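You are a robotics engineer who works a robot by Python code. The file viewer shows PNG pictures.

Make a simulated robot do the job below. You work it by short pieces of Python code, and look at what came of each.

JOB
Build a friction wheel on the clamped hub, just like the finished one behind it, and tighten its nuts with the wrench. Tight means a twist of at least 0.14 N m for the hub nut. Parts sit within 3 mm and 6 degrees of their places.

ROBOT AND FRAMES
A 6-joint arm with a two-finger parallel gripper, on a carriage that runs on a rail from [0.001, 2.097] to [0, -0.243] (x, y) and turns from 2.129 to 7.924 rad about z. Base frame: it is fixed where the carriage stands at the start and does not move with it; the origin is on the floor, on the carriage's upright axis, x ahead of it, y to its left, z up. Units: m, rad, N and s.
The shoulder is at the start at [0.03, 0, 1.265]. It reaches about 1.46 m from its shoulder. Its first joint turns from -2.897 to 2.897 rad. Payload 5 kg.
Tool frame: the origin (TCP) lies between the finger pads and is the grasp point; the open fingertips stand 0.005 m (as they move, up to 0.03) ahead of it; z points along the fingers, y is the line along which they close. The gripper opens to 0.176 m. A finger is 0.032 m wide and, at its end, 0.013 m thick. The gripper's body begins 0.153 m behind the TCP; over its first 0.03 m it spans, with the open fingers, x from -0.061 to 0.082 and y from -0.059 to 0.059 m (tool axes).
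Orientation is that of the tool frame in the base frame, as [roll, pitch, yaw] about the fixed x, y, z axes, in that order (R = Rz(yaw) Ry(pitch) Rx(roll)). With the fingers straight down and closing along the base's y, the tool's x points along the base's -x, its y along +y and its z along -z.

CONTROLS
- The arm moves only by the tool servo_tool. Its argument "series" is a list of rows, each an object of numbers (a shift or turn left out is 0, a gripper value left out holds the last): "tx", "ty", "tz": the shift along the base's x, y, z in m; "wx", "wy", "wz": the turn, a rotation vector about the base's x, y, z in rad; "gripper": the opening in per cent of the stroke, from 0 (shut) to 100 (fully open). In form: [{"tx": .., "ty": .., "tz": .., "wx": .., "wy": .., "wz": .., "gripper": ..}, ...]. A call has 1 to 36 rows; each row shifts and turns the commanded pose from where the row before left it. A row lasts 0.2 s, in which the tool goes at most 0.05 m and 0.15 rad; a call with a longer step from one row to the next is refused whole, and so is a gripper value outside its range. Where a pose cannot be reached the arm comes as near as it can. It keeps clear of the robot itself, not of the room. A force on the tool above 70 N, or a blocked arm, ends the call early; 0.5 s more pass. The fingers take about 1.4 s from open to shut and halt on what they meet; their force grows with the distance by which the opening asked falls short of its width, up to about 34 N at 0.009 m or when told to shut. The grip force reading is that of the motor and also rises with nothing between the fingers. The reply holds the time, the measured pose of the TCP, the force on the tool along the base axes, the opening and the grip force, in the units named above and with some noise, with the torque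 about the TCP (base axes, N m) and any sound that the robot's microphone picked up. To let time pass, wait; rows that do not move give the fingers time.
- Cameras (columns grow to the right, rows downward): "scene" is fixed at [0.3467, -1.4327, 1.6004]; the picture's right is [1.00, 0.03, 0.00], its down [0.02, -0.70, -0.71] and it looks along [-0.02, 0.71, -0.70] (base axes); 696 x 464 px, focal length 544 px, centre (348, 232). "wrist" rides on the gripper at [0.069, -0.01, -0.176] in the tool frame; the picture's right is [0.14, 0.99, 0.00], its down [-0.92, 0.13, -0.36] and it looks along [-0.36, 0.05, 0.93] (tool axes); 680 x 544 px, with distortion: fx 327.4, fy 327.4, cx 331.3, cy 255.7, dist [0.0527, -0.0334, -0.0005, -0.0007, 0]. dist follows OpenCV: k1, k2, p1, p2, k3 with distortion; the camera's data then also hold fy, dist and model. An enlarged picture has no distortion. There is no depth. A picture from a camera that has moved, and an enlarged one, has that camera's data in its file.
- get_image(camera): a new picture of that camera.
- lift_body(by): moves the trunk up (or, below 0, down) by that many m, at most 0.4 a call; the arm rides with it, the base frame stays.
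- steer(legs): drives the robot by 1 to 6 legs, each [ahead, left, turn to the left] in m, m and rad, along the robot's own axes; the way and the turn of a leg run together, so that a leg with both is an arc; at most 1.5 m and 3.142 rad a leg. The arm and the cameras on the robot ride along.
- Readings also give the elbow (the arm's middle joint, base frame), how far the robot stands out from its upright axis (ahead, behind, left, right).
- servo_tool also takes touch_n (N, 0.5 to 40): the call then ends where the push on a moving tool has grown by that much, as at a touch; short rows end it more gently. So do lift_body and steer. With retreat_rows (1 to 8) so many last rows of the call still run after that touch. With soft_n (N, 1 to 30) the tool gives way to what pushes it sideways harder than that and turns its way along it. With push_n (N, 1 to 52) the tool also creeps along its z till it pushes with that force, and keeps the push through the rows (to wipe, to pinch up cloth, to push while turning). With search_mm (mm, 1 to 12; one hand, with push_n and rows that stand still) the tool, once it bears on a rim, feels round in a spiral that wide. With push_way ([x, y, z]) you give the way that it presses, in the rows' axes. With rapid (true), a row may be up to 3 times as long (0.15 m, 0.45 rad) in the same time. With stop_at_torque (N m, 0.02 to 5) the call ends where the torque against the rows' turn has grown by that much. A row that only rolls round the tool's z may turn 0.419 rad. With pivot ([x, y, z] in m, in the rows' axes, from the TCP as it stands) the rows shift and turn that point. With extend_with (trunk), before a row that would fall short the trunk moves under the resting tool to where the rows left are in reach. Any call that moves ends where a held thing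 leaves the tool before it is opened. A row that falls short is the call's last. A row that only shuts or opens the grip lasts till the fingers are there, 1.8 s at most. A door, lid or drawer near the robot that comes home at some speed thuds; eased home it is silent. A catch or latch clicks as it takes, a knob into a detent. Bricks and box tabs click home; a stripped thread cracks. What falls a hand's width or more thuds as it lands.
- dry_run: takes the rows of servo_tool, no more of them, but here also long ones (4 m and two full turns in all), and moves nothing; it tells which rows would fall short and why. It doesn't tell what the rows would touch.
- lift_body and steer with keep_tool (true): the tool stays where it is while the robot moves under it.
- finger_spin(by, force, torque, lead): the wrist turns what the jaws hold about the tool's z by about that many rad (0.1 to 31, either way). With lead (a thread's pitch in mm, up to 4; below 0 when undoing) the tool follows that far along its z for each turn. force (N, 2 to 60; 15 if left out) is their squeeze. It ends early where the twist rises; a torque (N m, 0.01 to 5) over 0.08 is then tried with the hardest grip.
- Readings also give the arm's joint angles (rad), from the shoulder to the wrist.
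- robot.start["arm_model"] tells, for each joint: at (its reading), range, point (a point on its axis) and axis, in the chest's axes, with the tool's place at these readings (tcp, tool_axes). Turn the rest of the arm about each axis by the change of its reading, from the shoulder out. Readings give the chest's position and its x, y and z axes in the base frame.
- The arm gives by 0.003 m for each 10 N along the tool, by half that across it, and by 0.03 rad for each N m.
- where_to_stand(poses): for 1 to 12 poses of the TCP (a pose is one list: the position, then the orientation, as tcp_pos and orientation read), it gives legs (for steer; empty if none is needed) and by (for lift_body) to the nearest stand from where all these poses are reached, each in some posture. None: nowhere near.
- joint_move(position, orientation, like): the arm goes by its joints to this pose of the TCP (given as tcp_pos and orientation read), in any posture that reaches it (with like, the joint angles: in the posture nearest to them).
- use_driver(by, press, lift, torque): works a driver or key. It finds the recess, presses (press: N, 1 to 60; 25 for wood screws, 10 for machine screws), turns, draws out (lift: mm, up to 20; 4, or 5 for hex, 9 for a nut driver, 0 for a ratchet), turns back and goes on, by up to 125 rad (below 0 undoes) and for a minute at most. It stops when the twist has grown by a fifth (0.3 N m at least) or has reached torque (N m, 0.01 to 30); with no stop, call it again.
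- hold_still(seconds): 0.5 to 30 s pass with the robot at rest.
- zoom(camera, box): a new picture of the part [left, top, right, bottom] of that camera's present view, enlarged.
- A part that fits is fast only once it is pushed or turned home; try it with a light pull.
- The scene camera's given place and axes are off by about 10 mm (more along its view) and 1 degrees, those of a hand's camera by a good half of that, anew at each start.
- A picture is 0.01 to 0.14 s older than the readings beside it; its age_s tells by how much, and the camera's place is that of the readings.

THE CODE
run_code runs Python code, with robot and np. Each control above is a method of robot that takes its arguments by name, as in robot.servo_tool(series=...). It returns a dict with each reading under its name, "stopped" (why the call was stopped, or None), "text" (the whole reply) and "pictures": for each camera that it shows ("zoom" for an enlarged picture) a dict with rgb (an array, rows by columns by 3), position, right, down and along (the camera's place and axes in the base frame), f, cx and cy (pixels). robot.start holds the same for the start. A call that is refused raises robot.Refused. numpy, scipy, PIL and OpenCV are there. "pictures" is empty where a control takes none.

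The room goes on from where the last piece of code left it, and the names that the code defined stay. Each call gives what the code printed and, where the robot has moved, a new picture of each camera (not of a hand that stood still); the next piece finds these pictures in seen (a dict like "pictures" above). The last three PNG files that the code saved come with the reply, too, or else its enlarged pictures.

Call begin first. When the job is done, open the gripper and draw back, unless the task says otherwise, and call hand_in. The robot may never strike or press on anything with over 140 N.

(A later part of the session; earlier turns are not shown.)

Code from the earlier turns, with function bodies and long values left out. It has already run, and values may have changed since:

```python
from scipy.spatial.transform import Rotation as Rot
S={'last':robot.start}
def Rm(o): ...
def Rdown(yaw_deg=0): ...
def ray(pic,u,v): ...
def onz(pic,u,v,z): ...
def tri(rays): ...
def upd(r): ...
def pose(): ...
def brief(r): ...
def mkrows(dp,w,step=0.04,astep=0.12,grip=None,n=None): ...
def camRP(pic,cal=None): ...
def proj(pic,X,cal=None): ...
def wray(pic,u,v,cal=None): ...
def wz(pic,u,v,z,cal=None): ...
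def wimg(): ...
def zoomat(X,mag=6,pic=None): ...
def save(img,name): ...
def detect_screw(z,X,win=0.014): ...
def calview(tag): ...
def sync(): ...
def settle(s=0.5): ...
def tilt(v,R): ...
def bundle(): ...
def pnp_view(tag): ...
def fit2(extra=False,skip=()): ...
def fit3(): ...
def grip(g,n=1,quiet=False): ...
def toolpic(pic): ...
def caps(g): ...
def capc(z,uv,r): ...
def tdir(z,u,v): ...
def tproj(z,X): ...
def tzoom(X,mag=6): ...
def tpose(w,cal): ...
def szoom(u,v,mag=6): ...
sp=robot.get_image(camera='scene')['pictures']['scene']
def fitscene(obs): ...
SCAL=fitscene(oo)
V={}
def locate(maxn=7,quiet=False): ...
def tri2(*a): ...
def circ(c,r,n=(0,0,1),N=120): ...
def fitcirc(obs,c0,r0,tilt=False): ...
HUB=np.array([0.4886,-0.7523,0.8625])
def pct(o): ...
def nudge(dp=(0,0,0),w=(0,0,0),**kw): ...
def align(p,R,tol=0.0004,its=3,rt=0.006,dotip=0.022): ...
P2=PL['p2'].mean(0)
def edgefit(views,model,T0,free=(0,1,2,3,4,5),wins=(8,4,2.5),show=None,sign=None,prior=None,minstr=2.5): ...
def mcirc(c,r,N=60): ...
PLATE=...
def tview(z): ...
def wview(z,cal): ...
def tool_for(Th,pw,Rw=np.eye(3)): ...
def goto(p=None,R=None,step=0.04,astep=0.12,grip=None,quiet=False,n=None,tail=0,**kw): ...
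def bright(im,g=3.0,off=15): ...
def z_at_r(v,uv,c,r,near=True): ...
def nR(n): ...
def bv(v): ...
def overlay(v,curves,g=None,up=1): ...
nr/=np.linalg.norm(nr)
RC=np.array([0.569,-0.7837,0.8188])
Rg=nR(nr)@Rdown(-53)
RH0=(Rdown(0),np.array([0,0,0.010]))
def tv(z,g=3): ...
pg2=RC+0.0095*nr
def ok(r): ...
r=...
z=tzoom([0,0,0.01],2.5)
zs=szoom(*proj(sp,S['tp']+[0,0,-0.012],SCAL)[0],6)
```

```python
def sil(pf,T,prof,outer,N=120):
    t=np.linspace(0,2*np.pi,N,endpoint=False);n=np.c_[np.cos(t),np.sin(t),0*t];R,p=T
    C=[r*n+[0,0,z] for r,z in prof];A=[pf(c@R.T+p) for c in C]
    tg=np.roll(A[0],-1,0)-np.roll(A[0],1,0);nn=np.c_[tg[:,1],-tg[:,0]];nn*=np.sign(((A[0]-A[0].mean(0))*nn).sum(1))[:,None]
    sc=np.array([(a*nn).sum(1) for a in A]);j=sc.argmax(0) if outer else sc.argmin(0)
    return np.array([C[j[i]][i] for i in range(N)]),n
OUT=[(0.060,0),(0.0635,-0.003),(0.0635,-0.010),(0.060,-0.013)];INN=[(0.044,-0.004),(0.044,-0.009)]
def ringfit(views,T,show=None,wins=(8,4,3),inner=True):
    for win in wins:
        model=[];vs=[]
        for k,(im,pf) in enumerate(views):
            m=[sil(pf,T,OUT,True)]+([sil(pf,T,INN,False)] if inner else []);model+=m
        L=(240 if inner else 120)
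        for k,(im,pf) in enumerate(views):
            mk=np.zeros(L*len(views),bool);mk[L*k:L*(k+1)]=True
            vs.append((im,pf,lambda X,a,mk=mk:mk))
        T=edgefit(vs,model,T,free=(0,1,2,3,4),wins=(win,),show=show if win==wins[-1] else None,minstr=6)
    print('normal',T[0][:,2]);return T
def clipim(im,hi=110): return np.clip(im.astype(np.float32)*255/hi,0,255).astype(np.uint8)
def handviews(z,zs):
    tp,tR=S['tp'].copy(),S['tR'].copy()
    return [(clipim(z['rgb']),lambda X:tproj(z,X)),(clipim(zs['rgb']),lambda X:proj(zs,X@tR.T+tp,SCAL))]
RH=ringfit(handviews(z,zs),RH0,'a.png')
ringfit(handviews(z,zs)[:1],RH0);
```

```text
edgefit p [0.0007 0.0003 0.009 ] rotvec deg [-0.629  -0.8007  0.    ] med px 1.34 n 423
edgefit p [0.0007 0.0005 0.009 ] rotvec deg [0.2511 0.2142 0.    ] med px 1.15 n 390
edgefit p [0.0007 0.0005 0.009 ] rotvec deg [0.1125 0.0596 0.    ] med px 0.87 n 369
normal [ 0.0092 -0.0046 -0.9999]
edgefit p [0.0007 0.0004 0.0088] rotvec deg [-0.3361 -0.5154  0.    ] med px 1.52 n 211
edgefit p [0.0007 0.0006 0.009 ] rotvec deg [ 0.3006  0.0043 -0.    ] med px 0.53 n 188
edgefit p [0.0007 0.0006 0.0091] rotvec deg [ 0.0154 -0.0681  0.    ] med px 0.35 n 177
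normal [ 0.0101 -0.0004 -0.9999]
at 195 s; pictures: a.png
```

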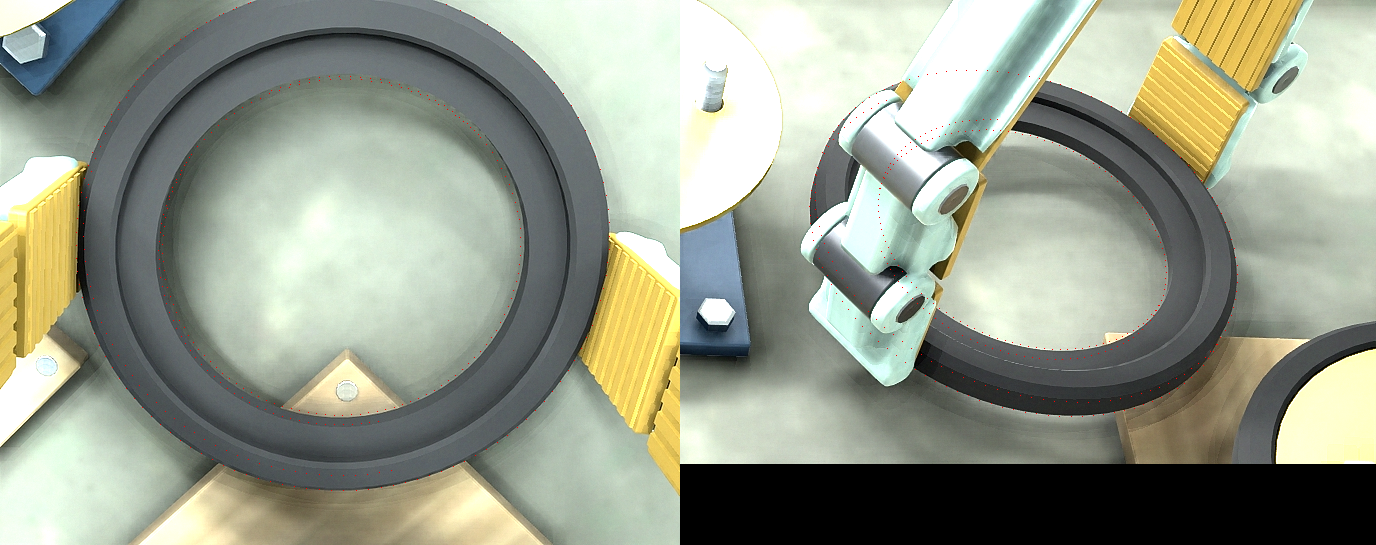

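```python
nh=RH[0][:,2]
Rr=Rdown(-53);Rr=nR(Rr@nh).T@Rr;print(Rr@nh)
PC=np.array([0.4887,-0.7524])
def ring_tool(ztop): return np.r_[PC,ztop]-Rr@RH[1]
r=nudge([0,0,0.075],step=0.01)
if ok(r): r=goto(None,Rr,astep=0.02)
if ok(r): r=goto(ring_tool(0.91),Rr,step=0.015)
if ok(r): r=goto(ring_tool(0.8815),Rr,step=0.004,touch_n=5)
cal,w=align(ring_tool(0.8815),Rr,dotip=0.012,tol=0.0004,its=3)
z=tzoom([0,0,0.01],2.3);zs=szoom(*proj(sp,S['tp']+[0,0,-0.012],SCAL)[0],6)
ringfit(handviews(z,zs)[:1],RH)
save(clipim(z['rgb'],200),'a.png');save(clipim(zs['rgb'],200),'b.png')
```

```text
[-0.  0.  1.]
t 196.9 pos [ 0.6207 -0.7717  0.9182] ori [-3.105 -0.062  2.217] F [-0.5  0.1 -0.2] T [0.01 0.02 0.02] open 0.1267 gf 33.6 stopped None
t 198.1 pos [ 0.6208 -0.7714  0.9185] ori [-3.134 -0.007  2.213] F [-0.2  0.  -0.9] T [-0.02  0.    0.03] open 0.1267 gf 33.3 stopped None
t 200.3 pos [ 0.4902 -0.7546  0.9206] ori [-3.136 -0.005  2.211] F [-0.1 -0.6  0.3] T [ 0.02 -0.04  0.02] open 0.1267 gf 33.8 stopped None
t 202.4 pos [ 0.489  -0.7543  0.8898] ori [-3.135 -0.01   2.212] F [ 0.2  0.2 -0.3] T [-0.02  0.01 -0.03] open 0.1267 gf 33.5 stopped None
locate ['a3', 'b2', 'b1', 'b4'] max 0.016 true [ 0.4895 -0.7539  0.8912] true-read [0.4652 0.328  1.6703] true-cmd [ 0.6329 -0.5784  0.6872] rot-cmd [-2.7463  2.3782 -4.8615]
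locate ['a3', 'b2', 'b1', 'b4'] max 0.016 true [ 0.4885 -0.7539  0.891 ] true-read [0.9627 1.6311 1.1572] true-cmd [ 0.2633 -1.1536  1.1613] rot-cmd [-5.6088  4.7769 -1.2302]
locate ['a3', 'b2', 'b1', 'b4'] max 0.013 true [ 0.4895 -0.7529  0.8902] true-read [-0.77    0.7184  0.4393] true-cmd [ 0.9319 -0.7763  0.9177] rot-cmd [-5.6414  4.5084 -1.0976]
locate ['a3', 'b2', 'b1', 'b4'] max 0.018 true [ 0.4886 -0.7529  0.8901] true-read [ 0.0545 -0.0277  0.3626] true-cmd [ 0.6283 -0.4454  0.4973] rot-cmd [-5.6011  4.6312 -1.112 ]
left tip err mm [ 0.3051 -0.3313  0.4204] rot mrad [ 2.8449 -2.265  -3.7498]
edgefit p [0.0007 0.0005 0.009 ] rotvec deg [-0.2432  0.0163 -0.    ] med px 1.24 n 240
edgefit p [0.0006 0.0006 0.0091] rotvec deg [0.3842 0.0392 0.    ] med px 0.62 n 235
edgefit p [0.0006 0.0006 0.0091] rotvec deg [ 0.0608 -0.0262  0.    ] med px 0.43 n 235
normal [ 0.0087 -0.0011 -1.    ]
at 207 s; pictures: scene, wrist, a.png, b.png
```

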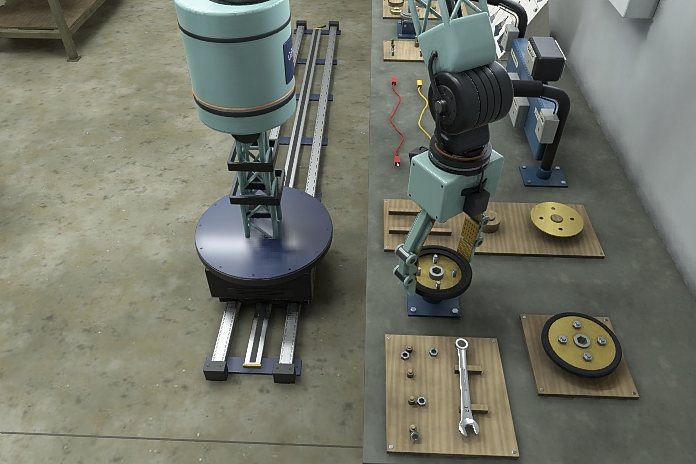

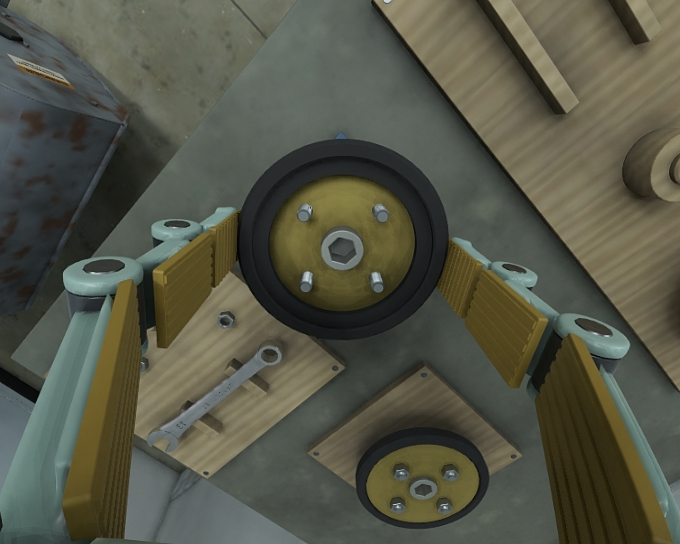

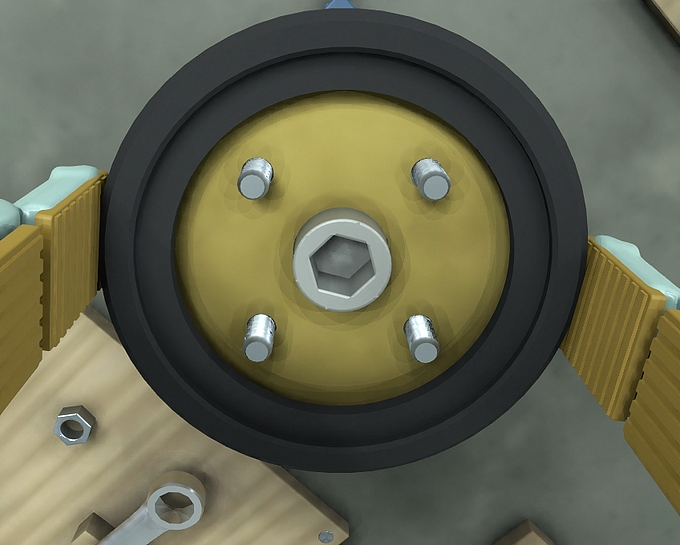

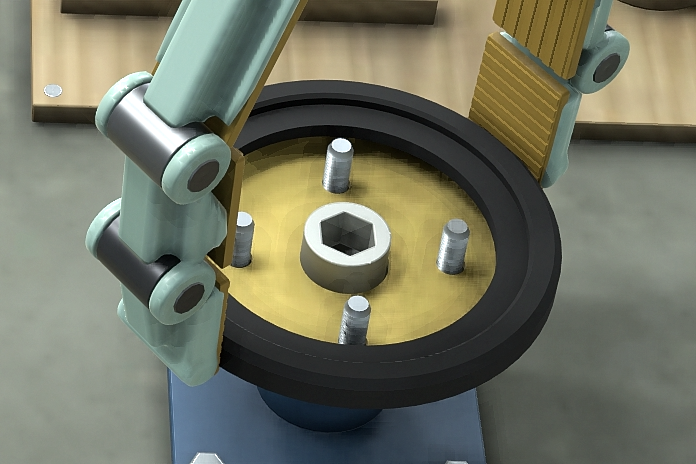

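```python
r=nudge([0,0,-0.012],step=0.0007,touch_n=4);r=settle(0.7);brief(r);cal,w=locate()
z=tzoom([0,0,0.01],2.3);zs=szoom(*proj(sp,S['tp']+[0,0,-0.012],SCAL)[0],6)
T=ringfit(handviews(z,zs)[:1],RH);print('ring top',S['tp']+S['tR']@T[1],S['tR']@T[0][:,2])
save(clipim(z['rgb'],200),'a.png');save(clipim(zs['rgb'],200),'b.png')
```

```text
t 210.7 pos [ 0.4901 -0.7546  0.8822] ori [-3.138 -0.013  2.221] F [ 0.2  0.8 -0.4] T [ 0.03 -0.02  0.04] open 0.1267 gf 33.5 stopped stopped in row 14: the force on the tool changed by as much as was asked; the commanded pose now lies on the row's line, as far along as the tool got
t 211.4 pos [ 0.4902 -0.7546  0.8822] ori [-3.138 -0.013  2.221] F [-0.5  0.4 -0.4] T [ 0.01 -0.02  0.03] open 0.1267 gf 33.4 stopped None
locate ['a3', 'b2', 'b1', 'b4'] max 0.015 true [ 0.4888 -0.7533  0.8833] true-read [-1.4422  1.336   1.0911] true-cmd [ 0.8315 -0.7817  1.0911] rot-cmd [-0.3846  2.7935  0.4265]
edgefit p [0.0007 0.0006 0.0088] rotvec deg [ 0.4168 -0.0862  0.    ] med px 0.87 n 240
edgefit p [0.0007 0.0006 0.009 ] rotvec deg [-0.0732  0.0098 -0.    ] med px 0.54 n 240
edgefit p [0.0007 0.0006 0.0092] rotvec deg [-0.0011 -0.062   0.    ] med px 0.35 n 231
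normal [ 0.0116  0.0013 -0.9999]
ring top [ 0.4887 -0.7522  0.8741] [0.0037 0.0032 1.    ]
at 211 s; pictures: scene, wrist, a.png, b.png
```

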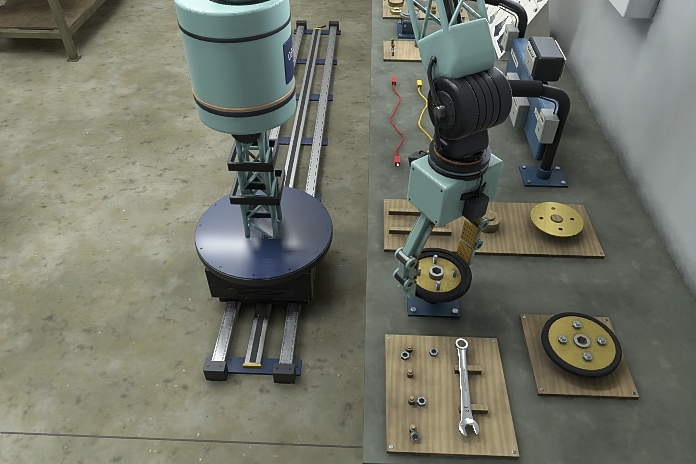

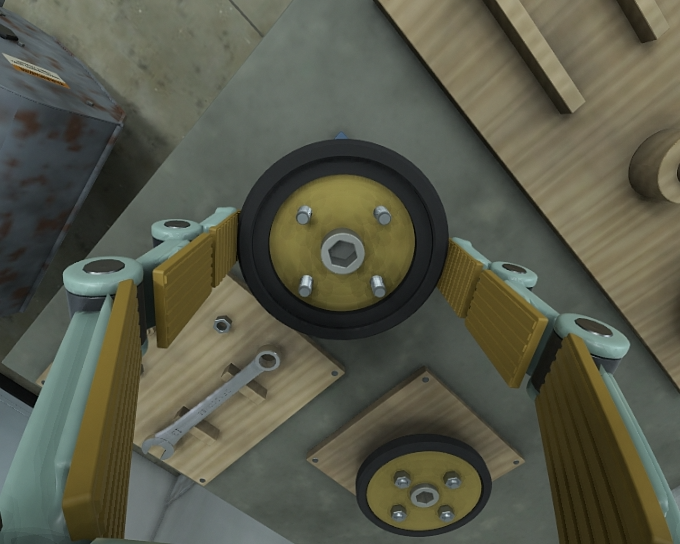

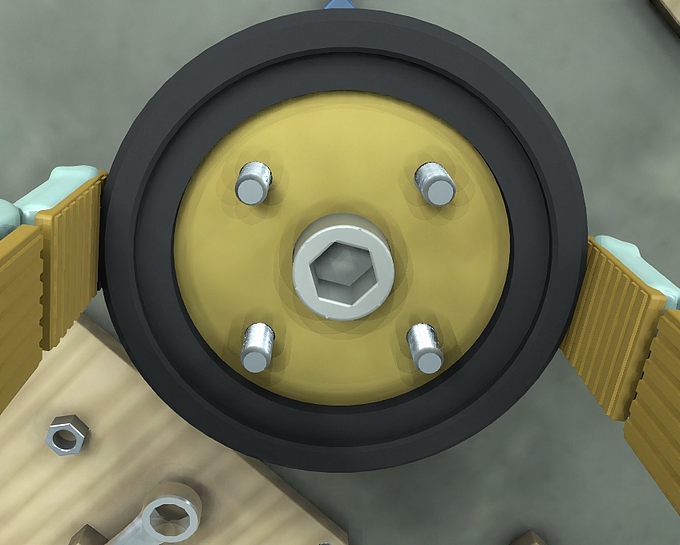

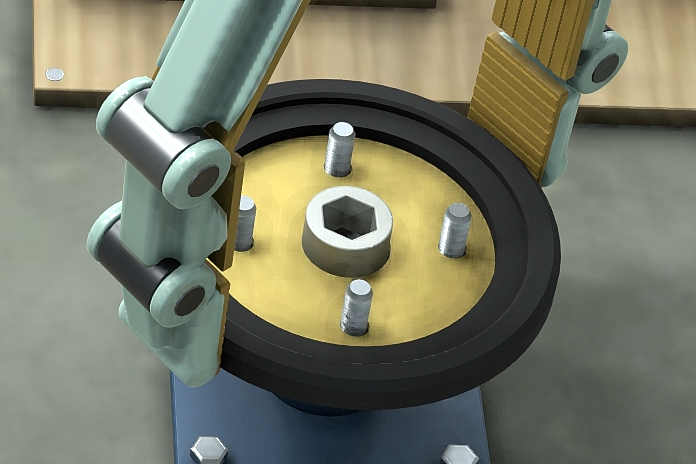

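```python
r=grip(pct(0.14),3);r=nudge([0,0,0.06],step=0.015);settle(0.7);cal,w=locate()
z=zoomat(np.r_[PC,0.874],3,w);zs=szoom(438,272,6)
T=ringfit([(clipim(z['rgb']),lambda X:proj(z,X,cal)),(clipim(zs['rgb']),lambda X:proj(zs,X,SCAL))],(np.eye(3),np.r_[PC,0.874]),wins=(5,3))
save(clipim(zs['rgb'],200),'b.png')
goto([0.62,-0.64,0.96],Rdown(0),grip=pct(0.122),quiet=True)
goto([P2[0],P2[1],0.93],Rdown(0),quiet=True,step=0.03)
goto([P2[0],P2[1],0.875],Rdown(0),step=0.015)
cal,w=align([P2[0],P2[1],0.875],Rdown(0),its=2,tol=0.0005)
z=zoomat(P2,3,w)
T2=edgefit([wview(z,cal)],PLATE,(np.eye(3),P2),show='a.png')
```

```text
t 212.7 pos [ 0.4902 -0.7546  0.8822] ori [-3.138 -0.013  2.221] F [-0.5  0.1  0. ] T [-0.03  0.04  0.02] open 0.1403 gf 0.0 stopped None
t 214.0 pos [ 0.4886 -0.7531  0.9403] ori [-3.138 -0.011  2.221] F [ 0.  -0.2  0. ] T [0.04 0.02 0.01] open 0.1403 gf 0.1 stopped None
locate ['a3', 'b2', 'b1', 'b4', 'c1'] max 0.019 true [ 0.488  -0.7536  0.9431] true-read [-0.4102 -0.7466  2.39  ] true-cmd [ 0.0636 -1.1643  0.89  ] rot-cmd [-0.3715  2.5882  0.5252]
edgefit p [ 0.4887 -0.7524  0.8741] rotvec deg [0.4347 0.0074 0.    ] med px 1.13 n 461
edgefit p [ 0.4887 -0.7524  0.874 ] rotvec deg [ 0.0335  0.1444 -0.    ] med px 0.83 n 447
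normal [ 0.0026 -0.0082  1.    ]
t 219.6 pos [ 0.7588 -0.5599  0.8755] ori [-3.141  0.003 -3.141] F [-0.4 -0.5 -0.6] T [ 0.   -0.05  0.03] open 0.1224 gf 0.1 stopped None
locate ['c3', 'c4', 'b4'] max 0.017 true [ 0.7586 -0.5599  0.8765] true-read [-0.218   0.1484  1.1183] true-cmd [ 0.2838 -1.6486  1.5183] rot-cmd [-2.8937 -2.9203  0.5973]
locate ['c4', 'c3'] max 0.003 true [ 0.7585 -0.5579  0.8755] true-read [-1.1597 -0.9867  0.2111] true-cmd [ 0.5903 -1.396   2.0296] rot-cmd [-2.459  -2.6398  0.8593]
locate ['c4', 'c3'] max 0.002 true [ 0.7576 -0.5577  0.8745] true-read [-1.0426  0.1329  1.3754] true-cmd [-0.0923 -0.9142  1.5052] rot-cmd [-4.1028 -3.4251 -0.1884]
left tip err mm [ 0.6654 -0.4456  0.5242] rot mrad [4.1028 3.4251 0.1884]
edgefit p [ 0.7581 -0.5581  0.8386] rotvec deg [-0.108  -0.0032 -0.1503] med px 0.24 n 276
at 223 s; pictures: scene, wrist, b.png, a.png
```

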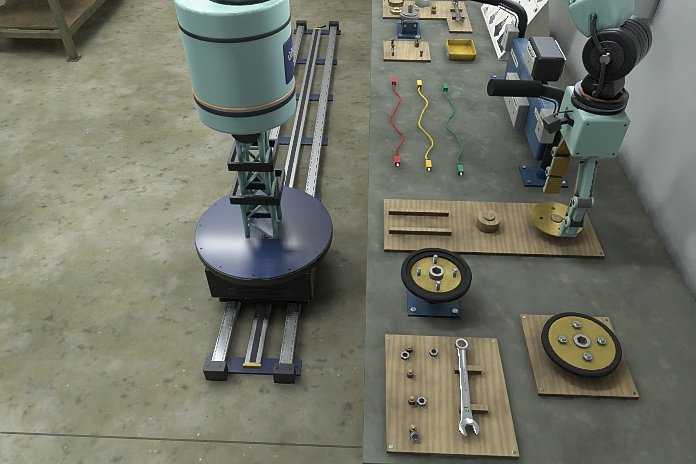

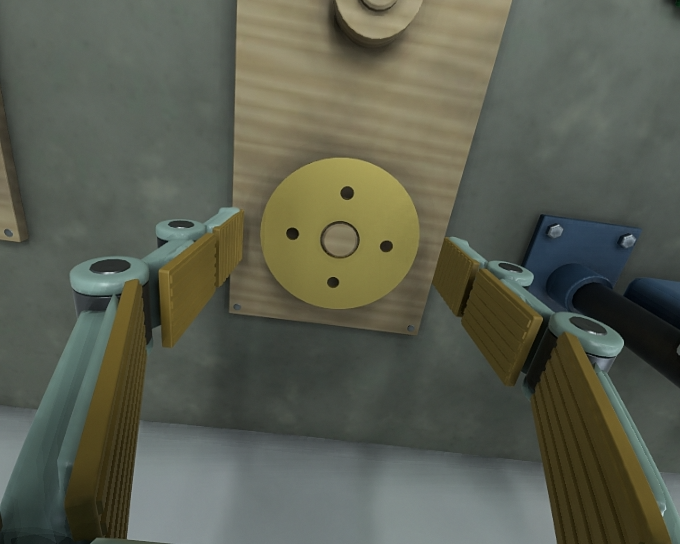

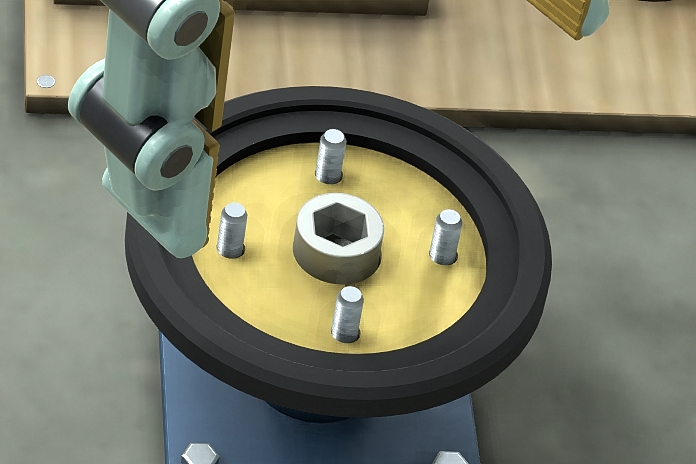

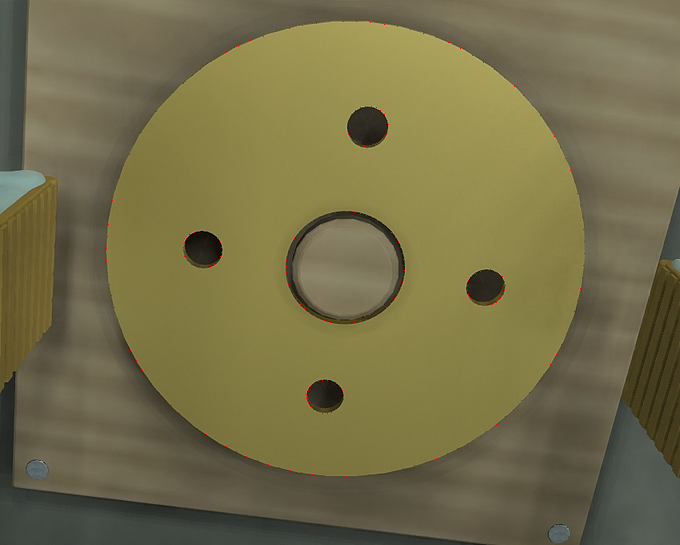

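```python
def plate_in_hand(T):
    z=tzoom(T[1],3.0);return edgefit([tview(z)],PLATE,T,wins=(10,4,2.5)),z
Th=(S['tR'].T@T2[0],S['tR'].T@(T2[1]-S['tp']));print(Th[1])
d=S['tR']@(Th[1]-[0,0.0005,0.017])
r=nudge(d,[0.004,0.003,0],step=0.003,touch_n=5);settle(0.7)
Th,z=plate_in_hand((Th[0],np.array([0,0.0005,0.017])))
if abs(Th[1][2]-0.017)>0.0005:
    r=nudge([0,0,-(Th[1][2]-0.017)]);settle(0.7);Th,z=plate_in_hand(Th)
r=grip(pct(0.109),2);r=grip(0,4);r=settle(1.0);brief(r)
Th,z=plate_in_hand(Th)
r=nudge([0,0,0.006],step=0.002,tail=3);r=settle(1.0);brief(r)
Th,z=plate_in_hand(Th);print(Th[0])
save(szoom(557,215,6)['rgb'],'b.png');save(z['rgb'],'a.png')
```

```text
[-0.0004 -0.0003  0.0359]
t 224.9 pos [ 0.7582 -0.5587  0.8533] ori [-3.141  0.003 -3.141] F [ 0.7 -0.1 -0.5] T [-0.03  0.02 -0.03] open 0.1224 gf 0.0 stopped None
edgefit p [0.0004 0.0009 0.0168] rotvec deg [-0.0303  0.0109 -0.0124] med px 0.25 n 272
t 226.5 pos [ 0.758  -0.5588  0.8534] ori [ 3.134  0.002 -3.139] F [-1.  -0.2 -0.3] T [-0.01  0.01  0.  ] open 0.1097 gf 0.0 stopped None
t 227.9 pos [ 0.758  -0.5586  0.8536] ori [-3.141  0.003 -3.141] F [-0.3 -0.5 -1. ] T [-0.03  0.04 -0.01] open 0.1051 gf 33.2 stopped None
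t 228.9 pos [ 0.758  -0.5586  0.8536] ori [ 3.141  0.003 -3.139] F [-0.3 -0.5  0.4] T [ 0.05  0.03 -0.02] open 0.1051 gf 33.4 stopped None
edgefit p [0.0005 0.0005 0.0168] rotvec deg [ 0.655   0.0057 -0.0101] med px 0.25 n 274
t 230.4 pos [ 0.7585 -0.5579  0.8604] ori [-3.141  0.004 -3.139] F [-0.4 -0.2 -0.6] T [0.02 0.02 0.01] open 0.1051 gf 33.2 stopped None
t 231.4 pos [ 0.7585 -0.558   0.8604] ori [ 3.141  0.004 -3.139] F [ 0.2 -0.7 -0.2] T [ 0.01 -0.01  0.  ] open 0.1051 gf 33.3 stopped None
edgefit p [0.0005 0.0005 0.0168] rotvec deg [ 0.022  -0.0131 -0.0007] med px 0.25 n 276
[[-1.     -0.002  -0.0034]
 [-0.0021  1.      0.0091]
 [ 0.0034  0.0091 -1.    ]]
at 231 s; pictures: scene, wrist, b.png, a.png
```

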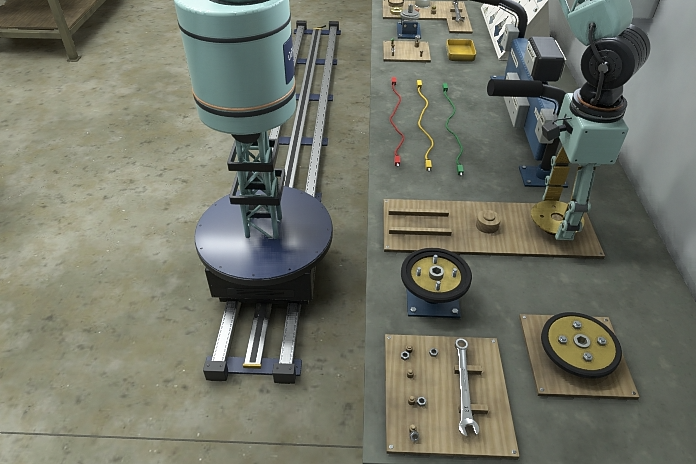

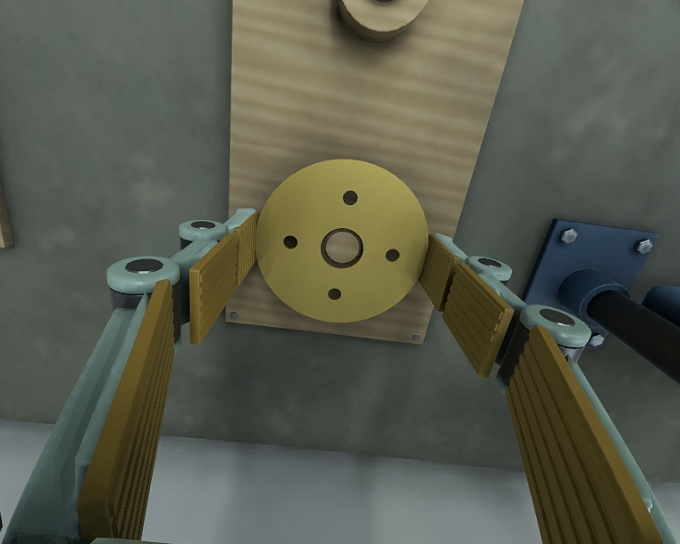

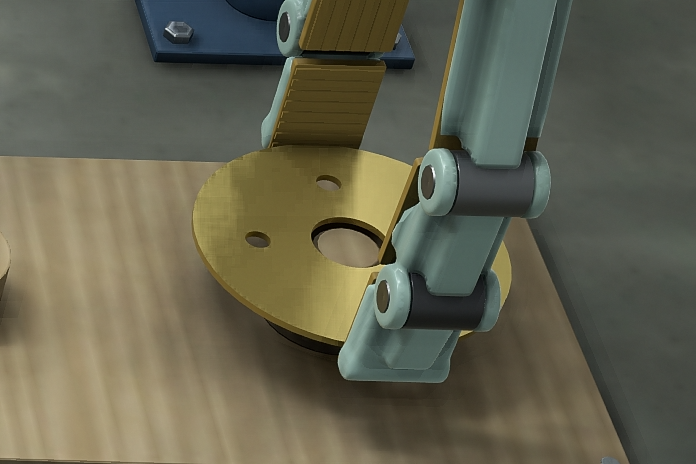

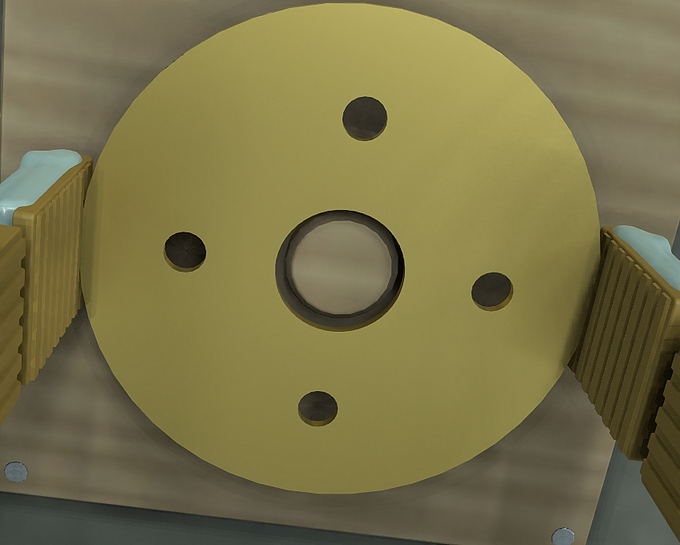

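```python
r=nudge([0,0,0.015],step=0.005)
if ok(r): r=goto([0.62,-0.65,0.875],step=0.02)
Th,z=plate_in_hand(Th)
p,R=tool_for(Th,[HUB[0],HUB[1],0.8875]);print(p)
if ok(r): r=goto([0.62,-0.65,0.915],R,step=0.01)
if ok(r): r=goto([p[0],p[1],0.915],R,step=0.015)
if ok(r): r=goto(p,R,step=0.004,touch_n=5)
cal,w=align(p,R,dotip=0.017,tol=0.0004,its=4)
Th,z=plate_in_hand(Th);print('plate',S['tp']+S['tR']@Th[1],Rot.from_matrix(S['tR']@Th[0]).as_rotvec())
save(z['rgb'],'a.png');save(szoom(438,268,6)['rgb'],'b.png')
```

```text
t 232.5 pos [ 0.7595 -0.5592  0.8755] ori [-3.141  0.004 -3.139] F [-0.2 -1.1 -1.5] T [0.03 0.03 0.02] open 0.1051 gf 33.2 stopped None
t 234.8 pos [ 0.6223 -0.6511  0.8746] ori [ 3.135 -0.001 -3.141] F [-0.4 -0.8 -2.3] T [ 0.04  0.03 -0.02] open 0.1051 gf 33.1 stopped None
edgefit p [0.0005 0.0005 0.0168] rotvec deg [ 0.009  -0.0185  0.0103] med px 0.25 n 276
[ 0.489  -0.753   0.9043]
t 236.2 pos [ 0.6207 -0.6516  0.9154] ori [ 3.133  0.    -3.139] F [ 0.9  0.2 -1.3] T [ 0.03 -0.02 -0.05] open 0.1051 gf 33.4 stopped None
t 239.2 pos [ 0.4902 -0.7546  0.9143] ori [ 3.133  0.005 -3.137] F [-0.2  0.1 -1.3] T [ 0.01 -0.03 -0.01] open 0.1051 gf 33.7 stopped None
t 240.2 pos [ 0.4896 -0.7551  0.9044] ori [ 3.133  0.005 -3.137] F [ 0.2 -0.3 -1.5] T [0.03 0.   0.  ] open 0.1051 gf 33.5 stopped None
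locate ['b2', 'a2', 'b4', 'c1', 'c3', 'c4'] max 0.02 true [ 0.4906 -0.7547  0.9051] true-read [0.9761 0.3029 1.0373] true-cmd [ 1.5687 -1.7417  0.81  ] rot-cmd [-3.0805 -2.3042 -0.5666]
locate ['b2', 'a2', 'c1', 'b4', 'c3', 'c4'] max 0.047 true [ 0.4886 -0.7528  0.9045] true-read [0.6557 0.5325 1.547 ] true-cmd [ 1.1563 -1.6063  1.0294] rot-cmd [-2.8883 -2.3146 -0.53  ]
locate ['b2', 'a2', 'c1', 'b4', 'c3', 'c4'] max 0.028 true [ 0.4896 -0.7528  0.9041] true-read [ 0.3048 -0.6334  0.0736] true-cmd [ 1.7932 -1.5335  0.7755] rot-cmd [-2.8194 -2.3262 -0.5357]
locate ['b2', 'a2', 'c1', 'b4', 'c3', 'c4'] max 0.047 true [ 0.4886 -0.7528  0.9045] true-read [ 0.7061 -0.4282  0.7429] true-cmd [ 1.4315 -1.4543  0.9908] rot-cmd [-3.0586 -2.3044 -0.5395]
left tip err mm [ 0.362  -0.0751 -0.2153] rot mrad [3.0586 2.3044 0.5395]
edgefit p [0.0005 0.0005 0.0168] rotvec deg [ 0.0222  0.0363 -0.006 ] med px 0.25 n 276
plate [ 0.4882 -0.7522  0.8878] [-0.0034 -0.0017 -0.0004]
at 245 s; pictures: scene, wrist, a.png, b.png
```

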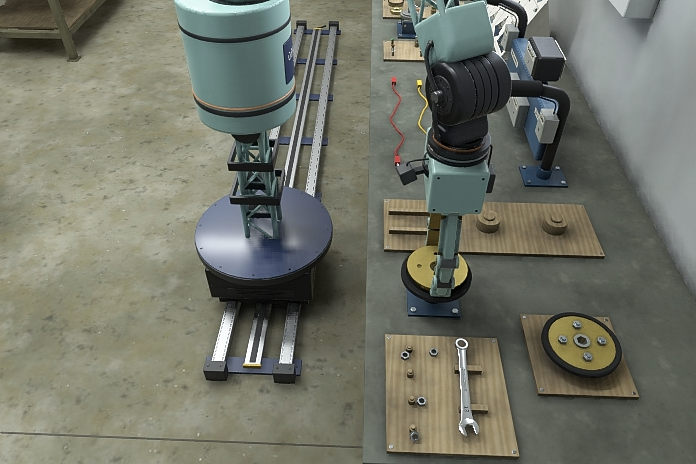

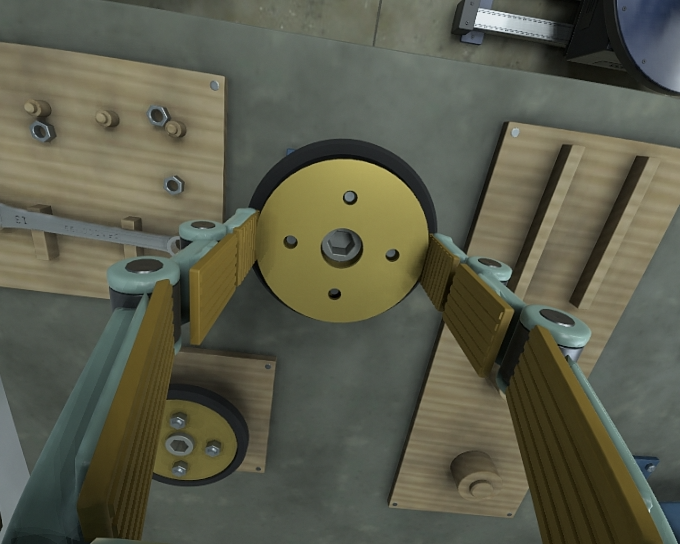

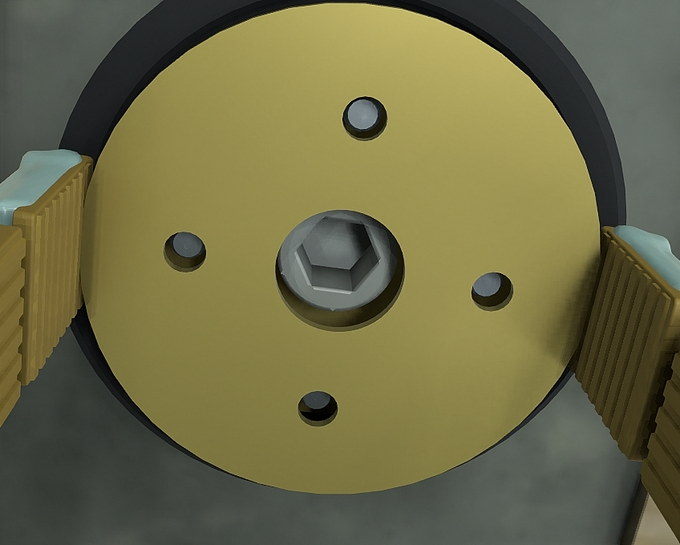

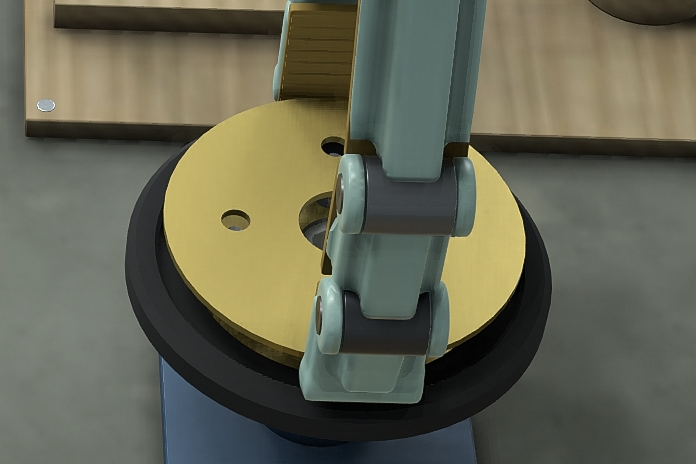

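```python
r=nudge([0.0002,0,-0.012],step=0.0007,touch_n=3.5);r=settle(0.7);brief(r);cal,w=locate()
Th,z=plate_in_hand(Th);print('plate',S['tp']+S['tR']@Th[1],Rot.from_matrix(S['tR']@Th[0]).as_rotvec())
save(z['rgb'],'a.png');save(szoom(438,272,6)['rgb'],'b.png')
```

```text
t 248.0 pos [ 0.4889 -0.7522  0.896 ] ori [ 3.14   0.006 -3.14 ] F [ 0.5  0.1 -0.1] T [-0.16  0.04 -0.02] open 0.1051 gf 33.5 stopped stopped in row 13: the force on the tool changed by as much as was asked; the commanded pose now lies on the row's line, as far along as the tool got
t 248.7 pos [ 0.489  -0.7522  0.8961] ori [ 3.138  0.    -3.141] F [-0.7  0.1 -0.2] T [-0.13  0.02 -0.07] open 0.1051 gf 33.4 stopped None
locate ['b2', 'a2', 'c1', 'b4', 'c3', 'c4'] max 0.024 true [ 0.489  -0.7526  0.8981] true-read [-0.0351 -0.3511  2.0167] true-cmd [ 1.664  -1.1773  2.1433] rot-cmd [-5.8713  0.8593 -1.0396]
edgefit p [0.0005 0.0005 0.0168] rotvec deg [ 0.0038 -0.0711  0.0109] med px 0.26 n 276
plate [ 0.4885 -0.752   0.8813] [-0.0063  0.0003 -0.0011]
at 249 s; pictures: scene, wrist, a.png, b.png
```

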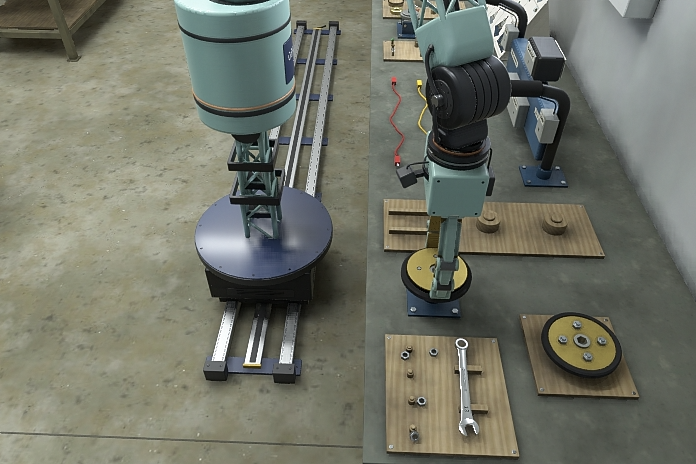

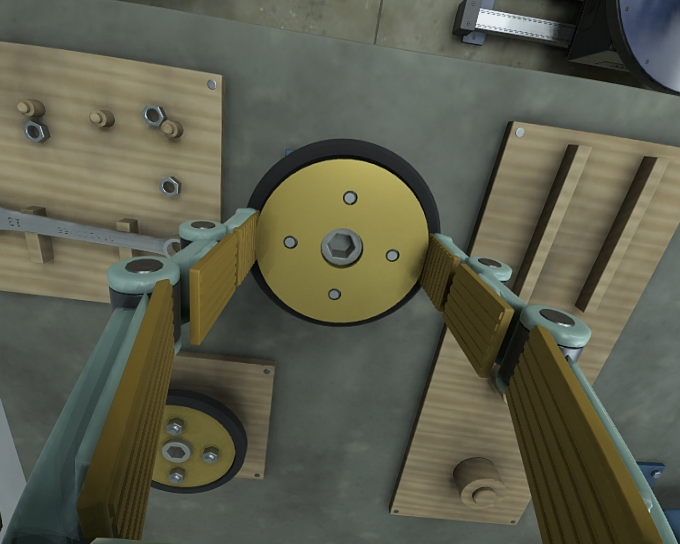

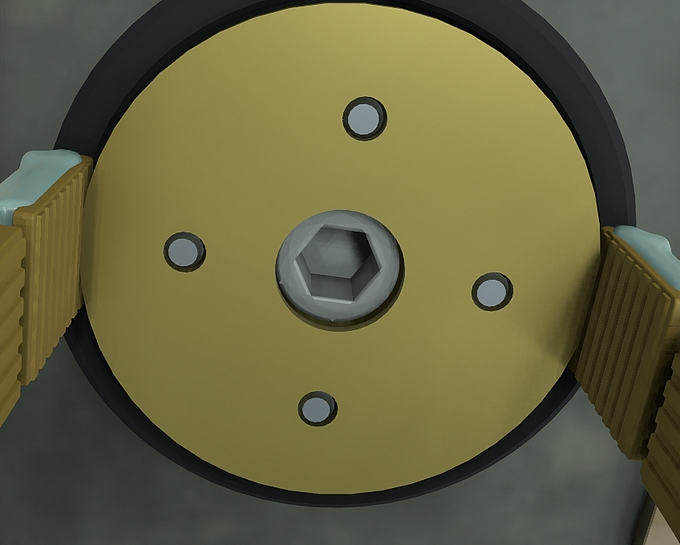

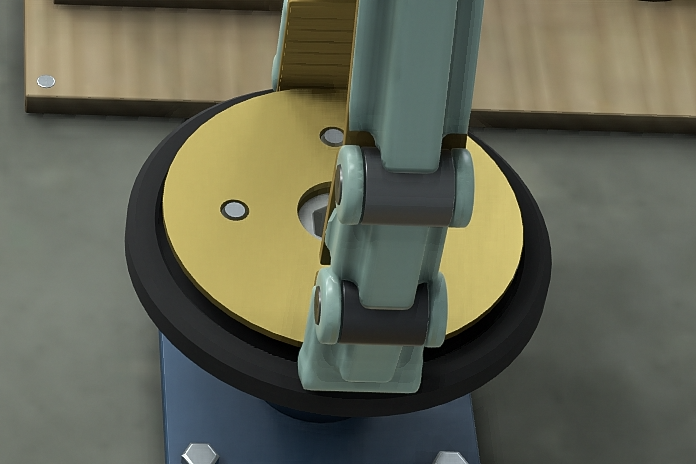

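```python
r=grip(pct(0.113),4);print([l for l in r['text'].split('\n') if 'sound' in l or 'heard' in l])
r=nudge([0,0,0.03],step=0.006);r=grip(pct(0.15),2,True);settle(0.7);cal,w=locate()
z=zoomat(np.r_[PC,0.874],3,w);zs=szoom(438,272,6)
Tp=edgefit([wview(z,cal),wview(zs,SCAL)],PLATE,(np.eye(3),np.r_[PC,0.8725]),wins=(6,3,2))
T=ringfit([(clipim(z['rgb']),lambda X:proj(z,X,cal)),(clipim(zs['rgb']),lambda X:proj(zs,X,SCAL))],(np.eye(3),np.r_[PC,0.874]),wins=(5,3),inner=False)
save(z['rgb'],'a.png');save(clipim(zs['rgb'],200),'b.png')
```

```text
t 250.3 pos [ 0.4878 -0.7532  0.8978] ori [ 3.134  0.004 -3.14 ] F [-0.2  0.2  1.1] T [ 0.01 -0.02  0.01] open 0.1127 gf 0.1 stopped None
[]
t 251.9 pos [ 0.4877 -0.7527  0.9266] ori [ 3.134  0.004 -3.14 ] F [ 0.7  0.4 -0.7] T [ 0.    0.03 -0.01] open 0.1127 gf 0.0 stopped None
locate ['b2', 'a3', 'a2', 'b4', 'c1', 'c3', 'c4'] max 0.047 true [ 0.4884 -0.7527  0.9283] true-read [ 0.9633 -0.0953  1.3012] true-cmd [ 1.0624 -1.3214  2.3279] rot-cmd [-3.3876 -2.4081 -0.6214]
edgefit p [ 0.4886 -0.7527  0.8727] rotvec deg [ 0.0947 -0.1303 -0.0667] med px 0.25 n 482
edgefit p [ 0.4887 -0.7519  0.8739] rotvec deg [0.0864 0.0274 0.    ] med px 0.29 n 223
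edgefit p [ 0.4887 -0.7519  0.8738] rotvec deg [-0.0027  0.0243  0.    ] med px 0.27 n 223
normal [ 0.0009 -0.0015  1.    ]
at 254 s; pictures: scene, wrist, a.png, b.png
```

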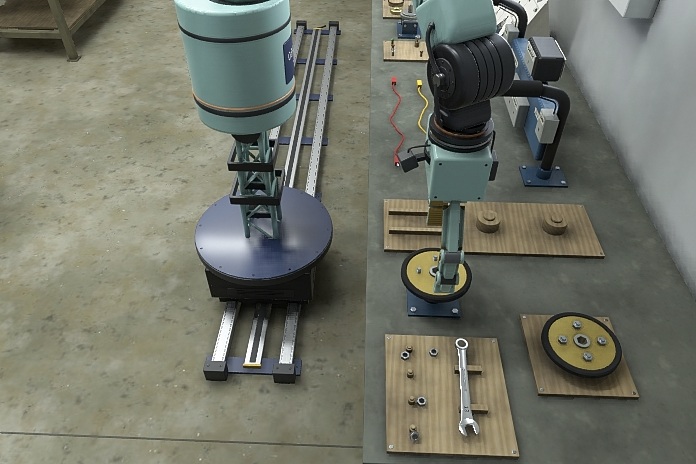

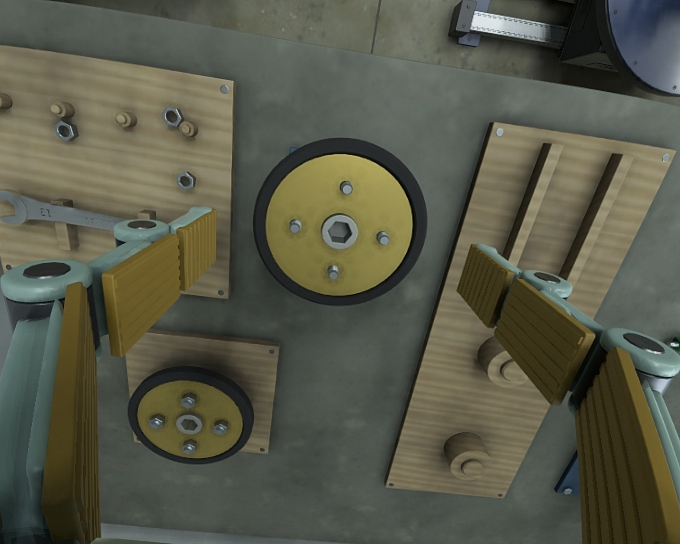

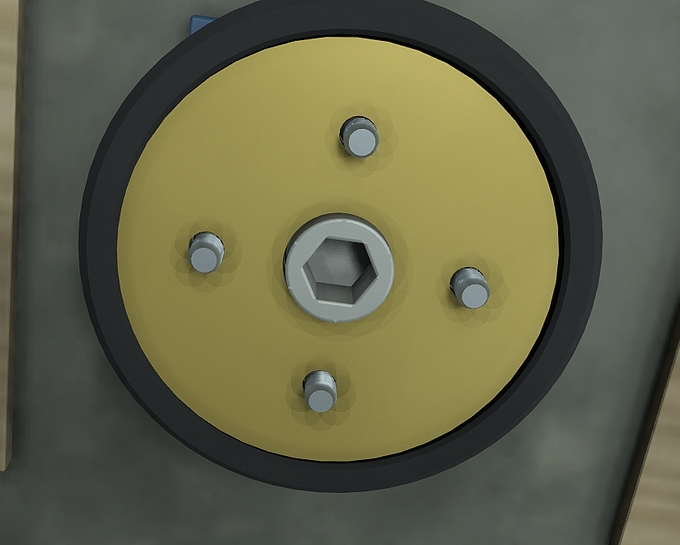

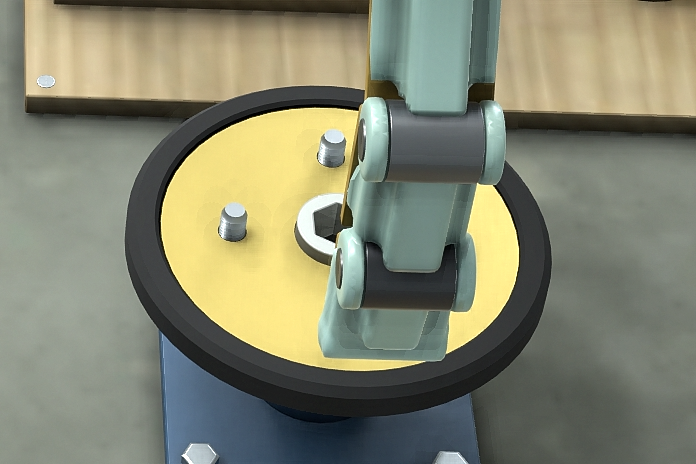

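```python
goto([0.4884,-0.7527,0.95],quiet=True)
goto([0.50,-0.95,0.93],Rdown(0),quiet=True,grip=100);goto([0.50,-0.95,0.885],quiet=True,step=0.02);settle(1.0);cal,w=locate()
NV={}
guess=dict(A=[0.434,-0.883,0.818],B=[0.484,-0.881,0.818],C=[0.458,-0.968,0.818],D=[0.44,-1.03,0.818])
for k,X in guess.items():
    NV[k]=(zoomat(X,6,w),cal);NV[k+'s']=(szoom(*proj(sp,X,SCAL)[0],12),SCAL)
V['wrA']=(zoomat([0.535,-0.88,0.83],5,w),cal);V['wrB']=(zoomat([0.53,-1.02,0.83],5,w),cal);V['wrC']=(zoomat([0.53,-0.95,0.83],2,w),cal)
def pair(a,b): return np.hstack([a[0]['rgb'][40:504],b[0]['rgb']])
save(np.vstack([pair(NV['A'],NV['As']),pair(NV['B'],NV['Bs'])]),'a.png');save(np.vstack([pair(NV['C'],NV['Cs']),pair(NV['D'],NV['Ds'])]),'b.png')
```

```text
locate ['b1', 'a3', 'b2', 'a2', 'a1', 'b3'] max 0.025 true [ 0.5014 -0.9509  0.8869] true-read [-0.6864  1.1425  0.4895] true-cmd [ 1.4136 -0.8575  1.8895] rot-cmd [-1.0232  1.0924  1.7788]
at 258 s; pictures: scene, wrist, a.png, b.png
```

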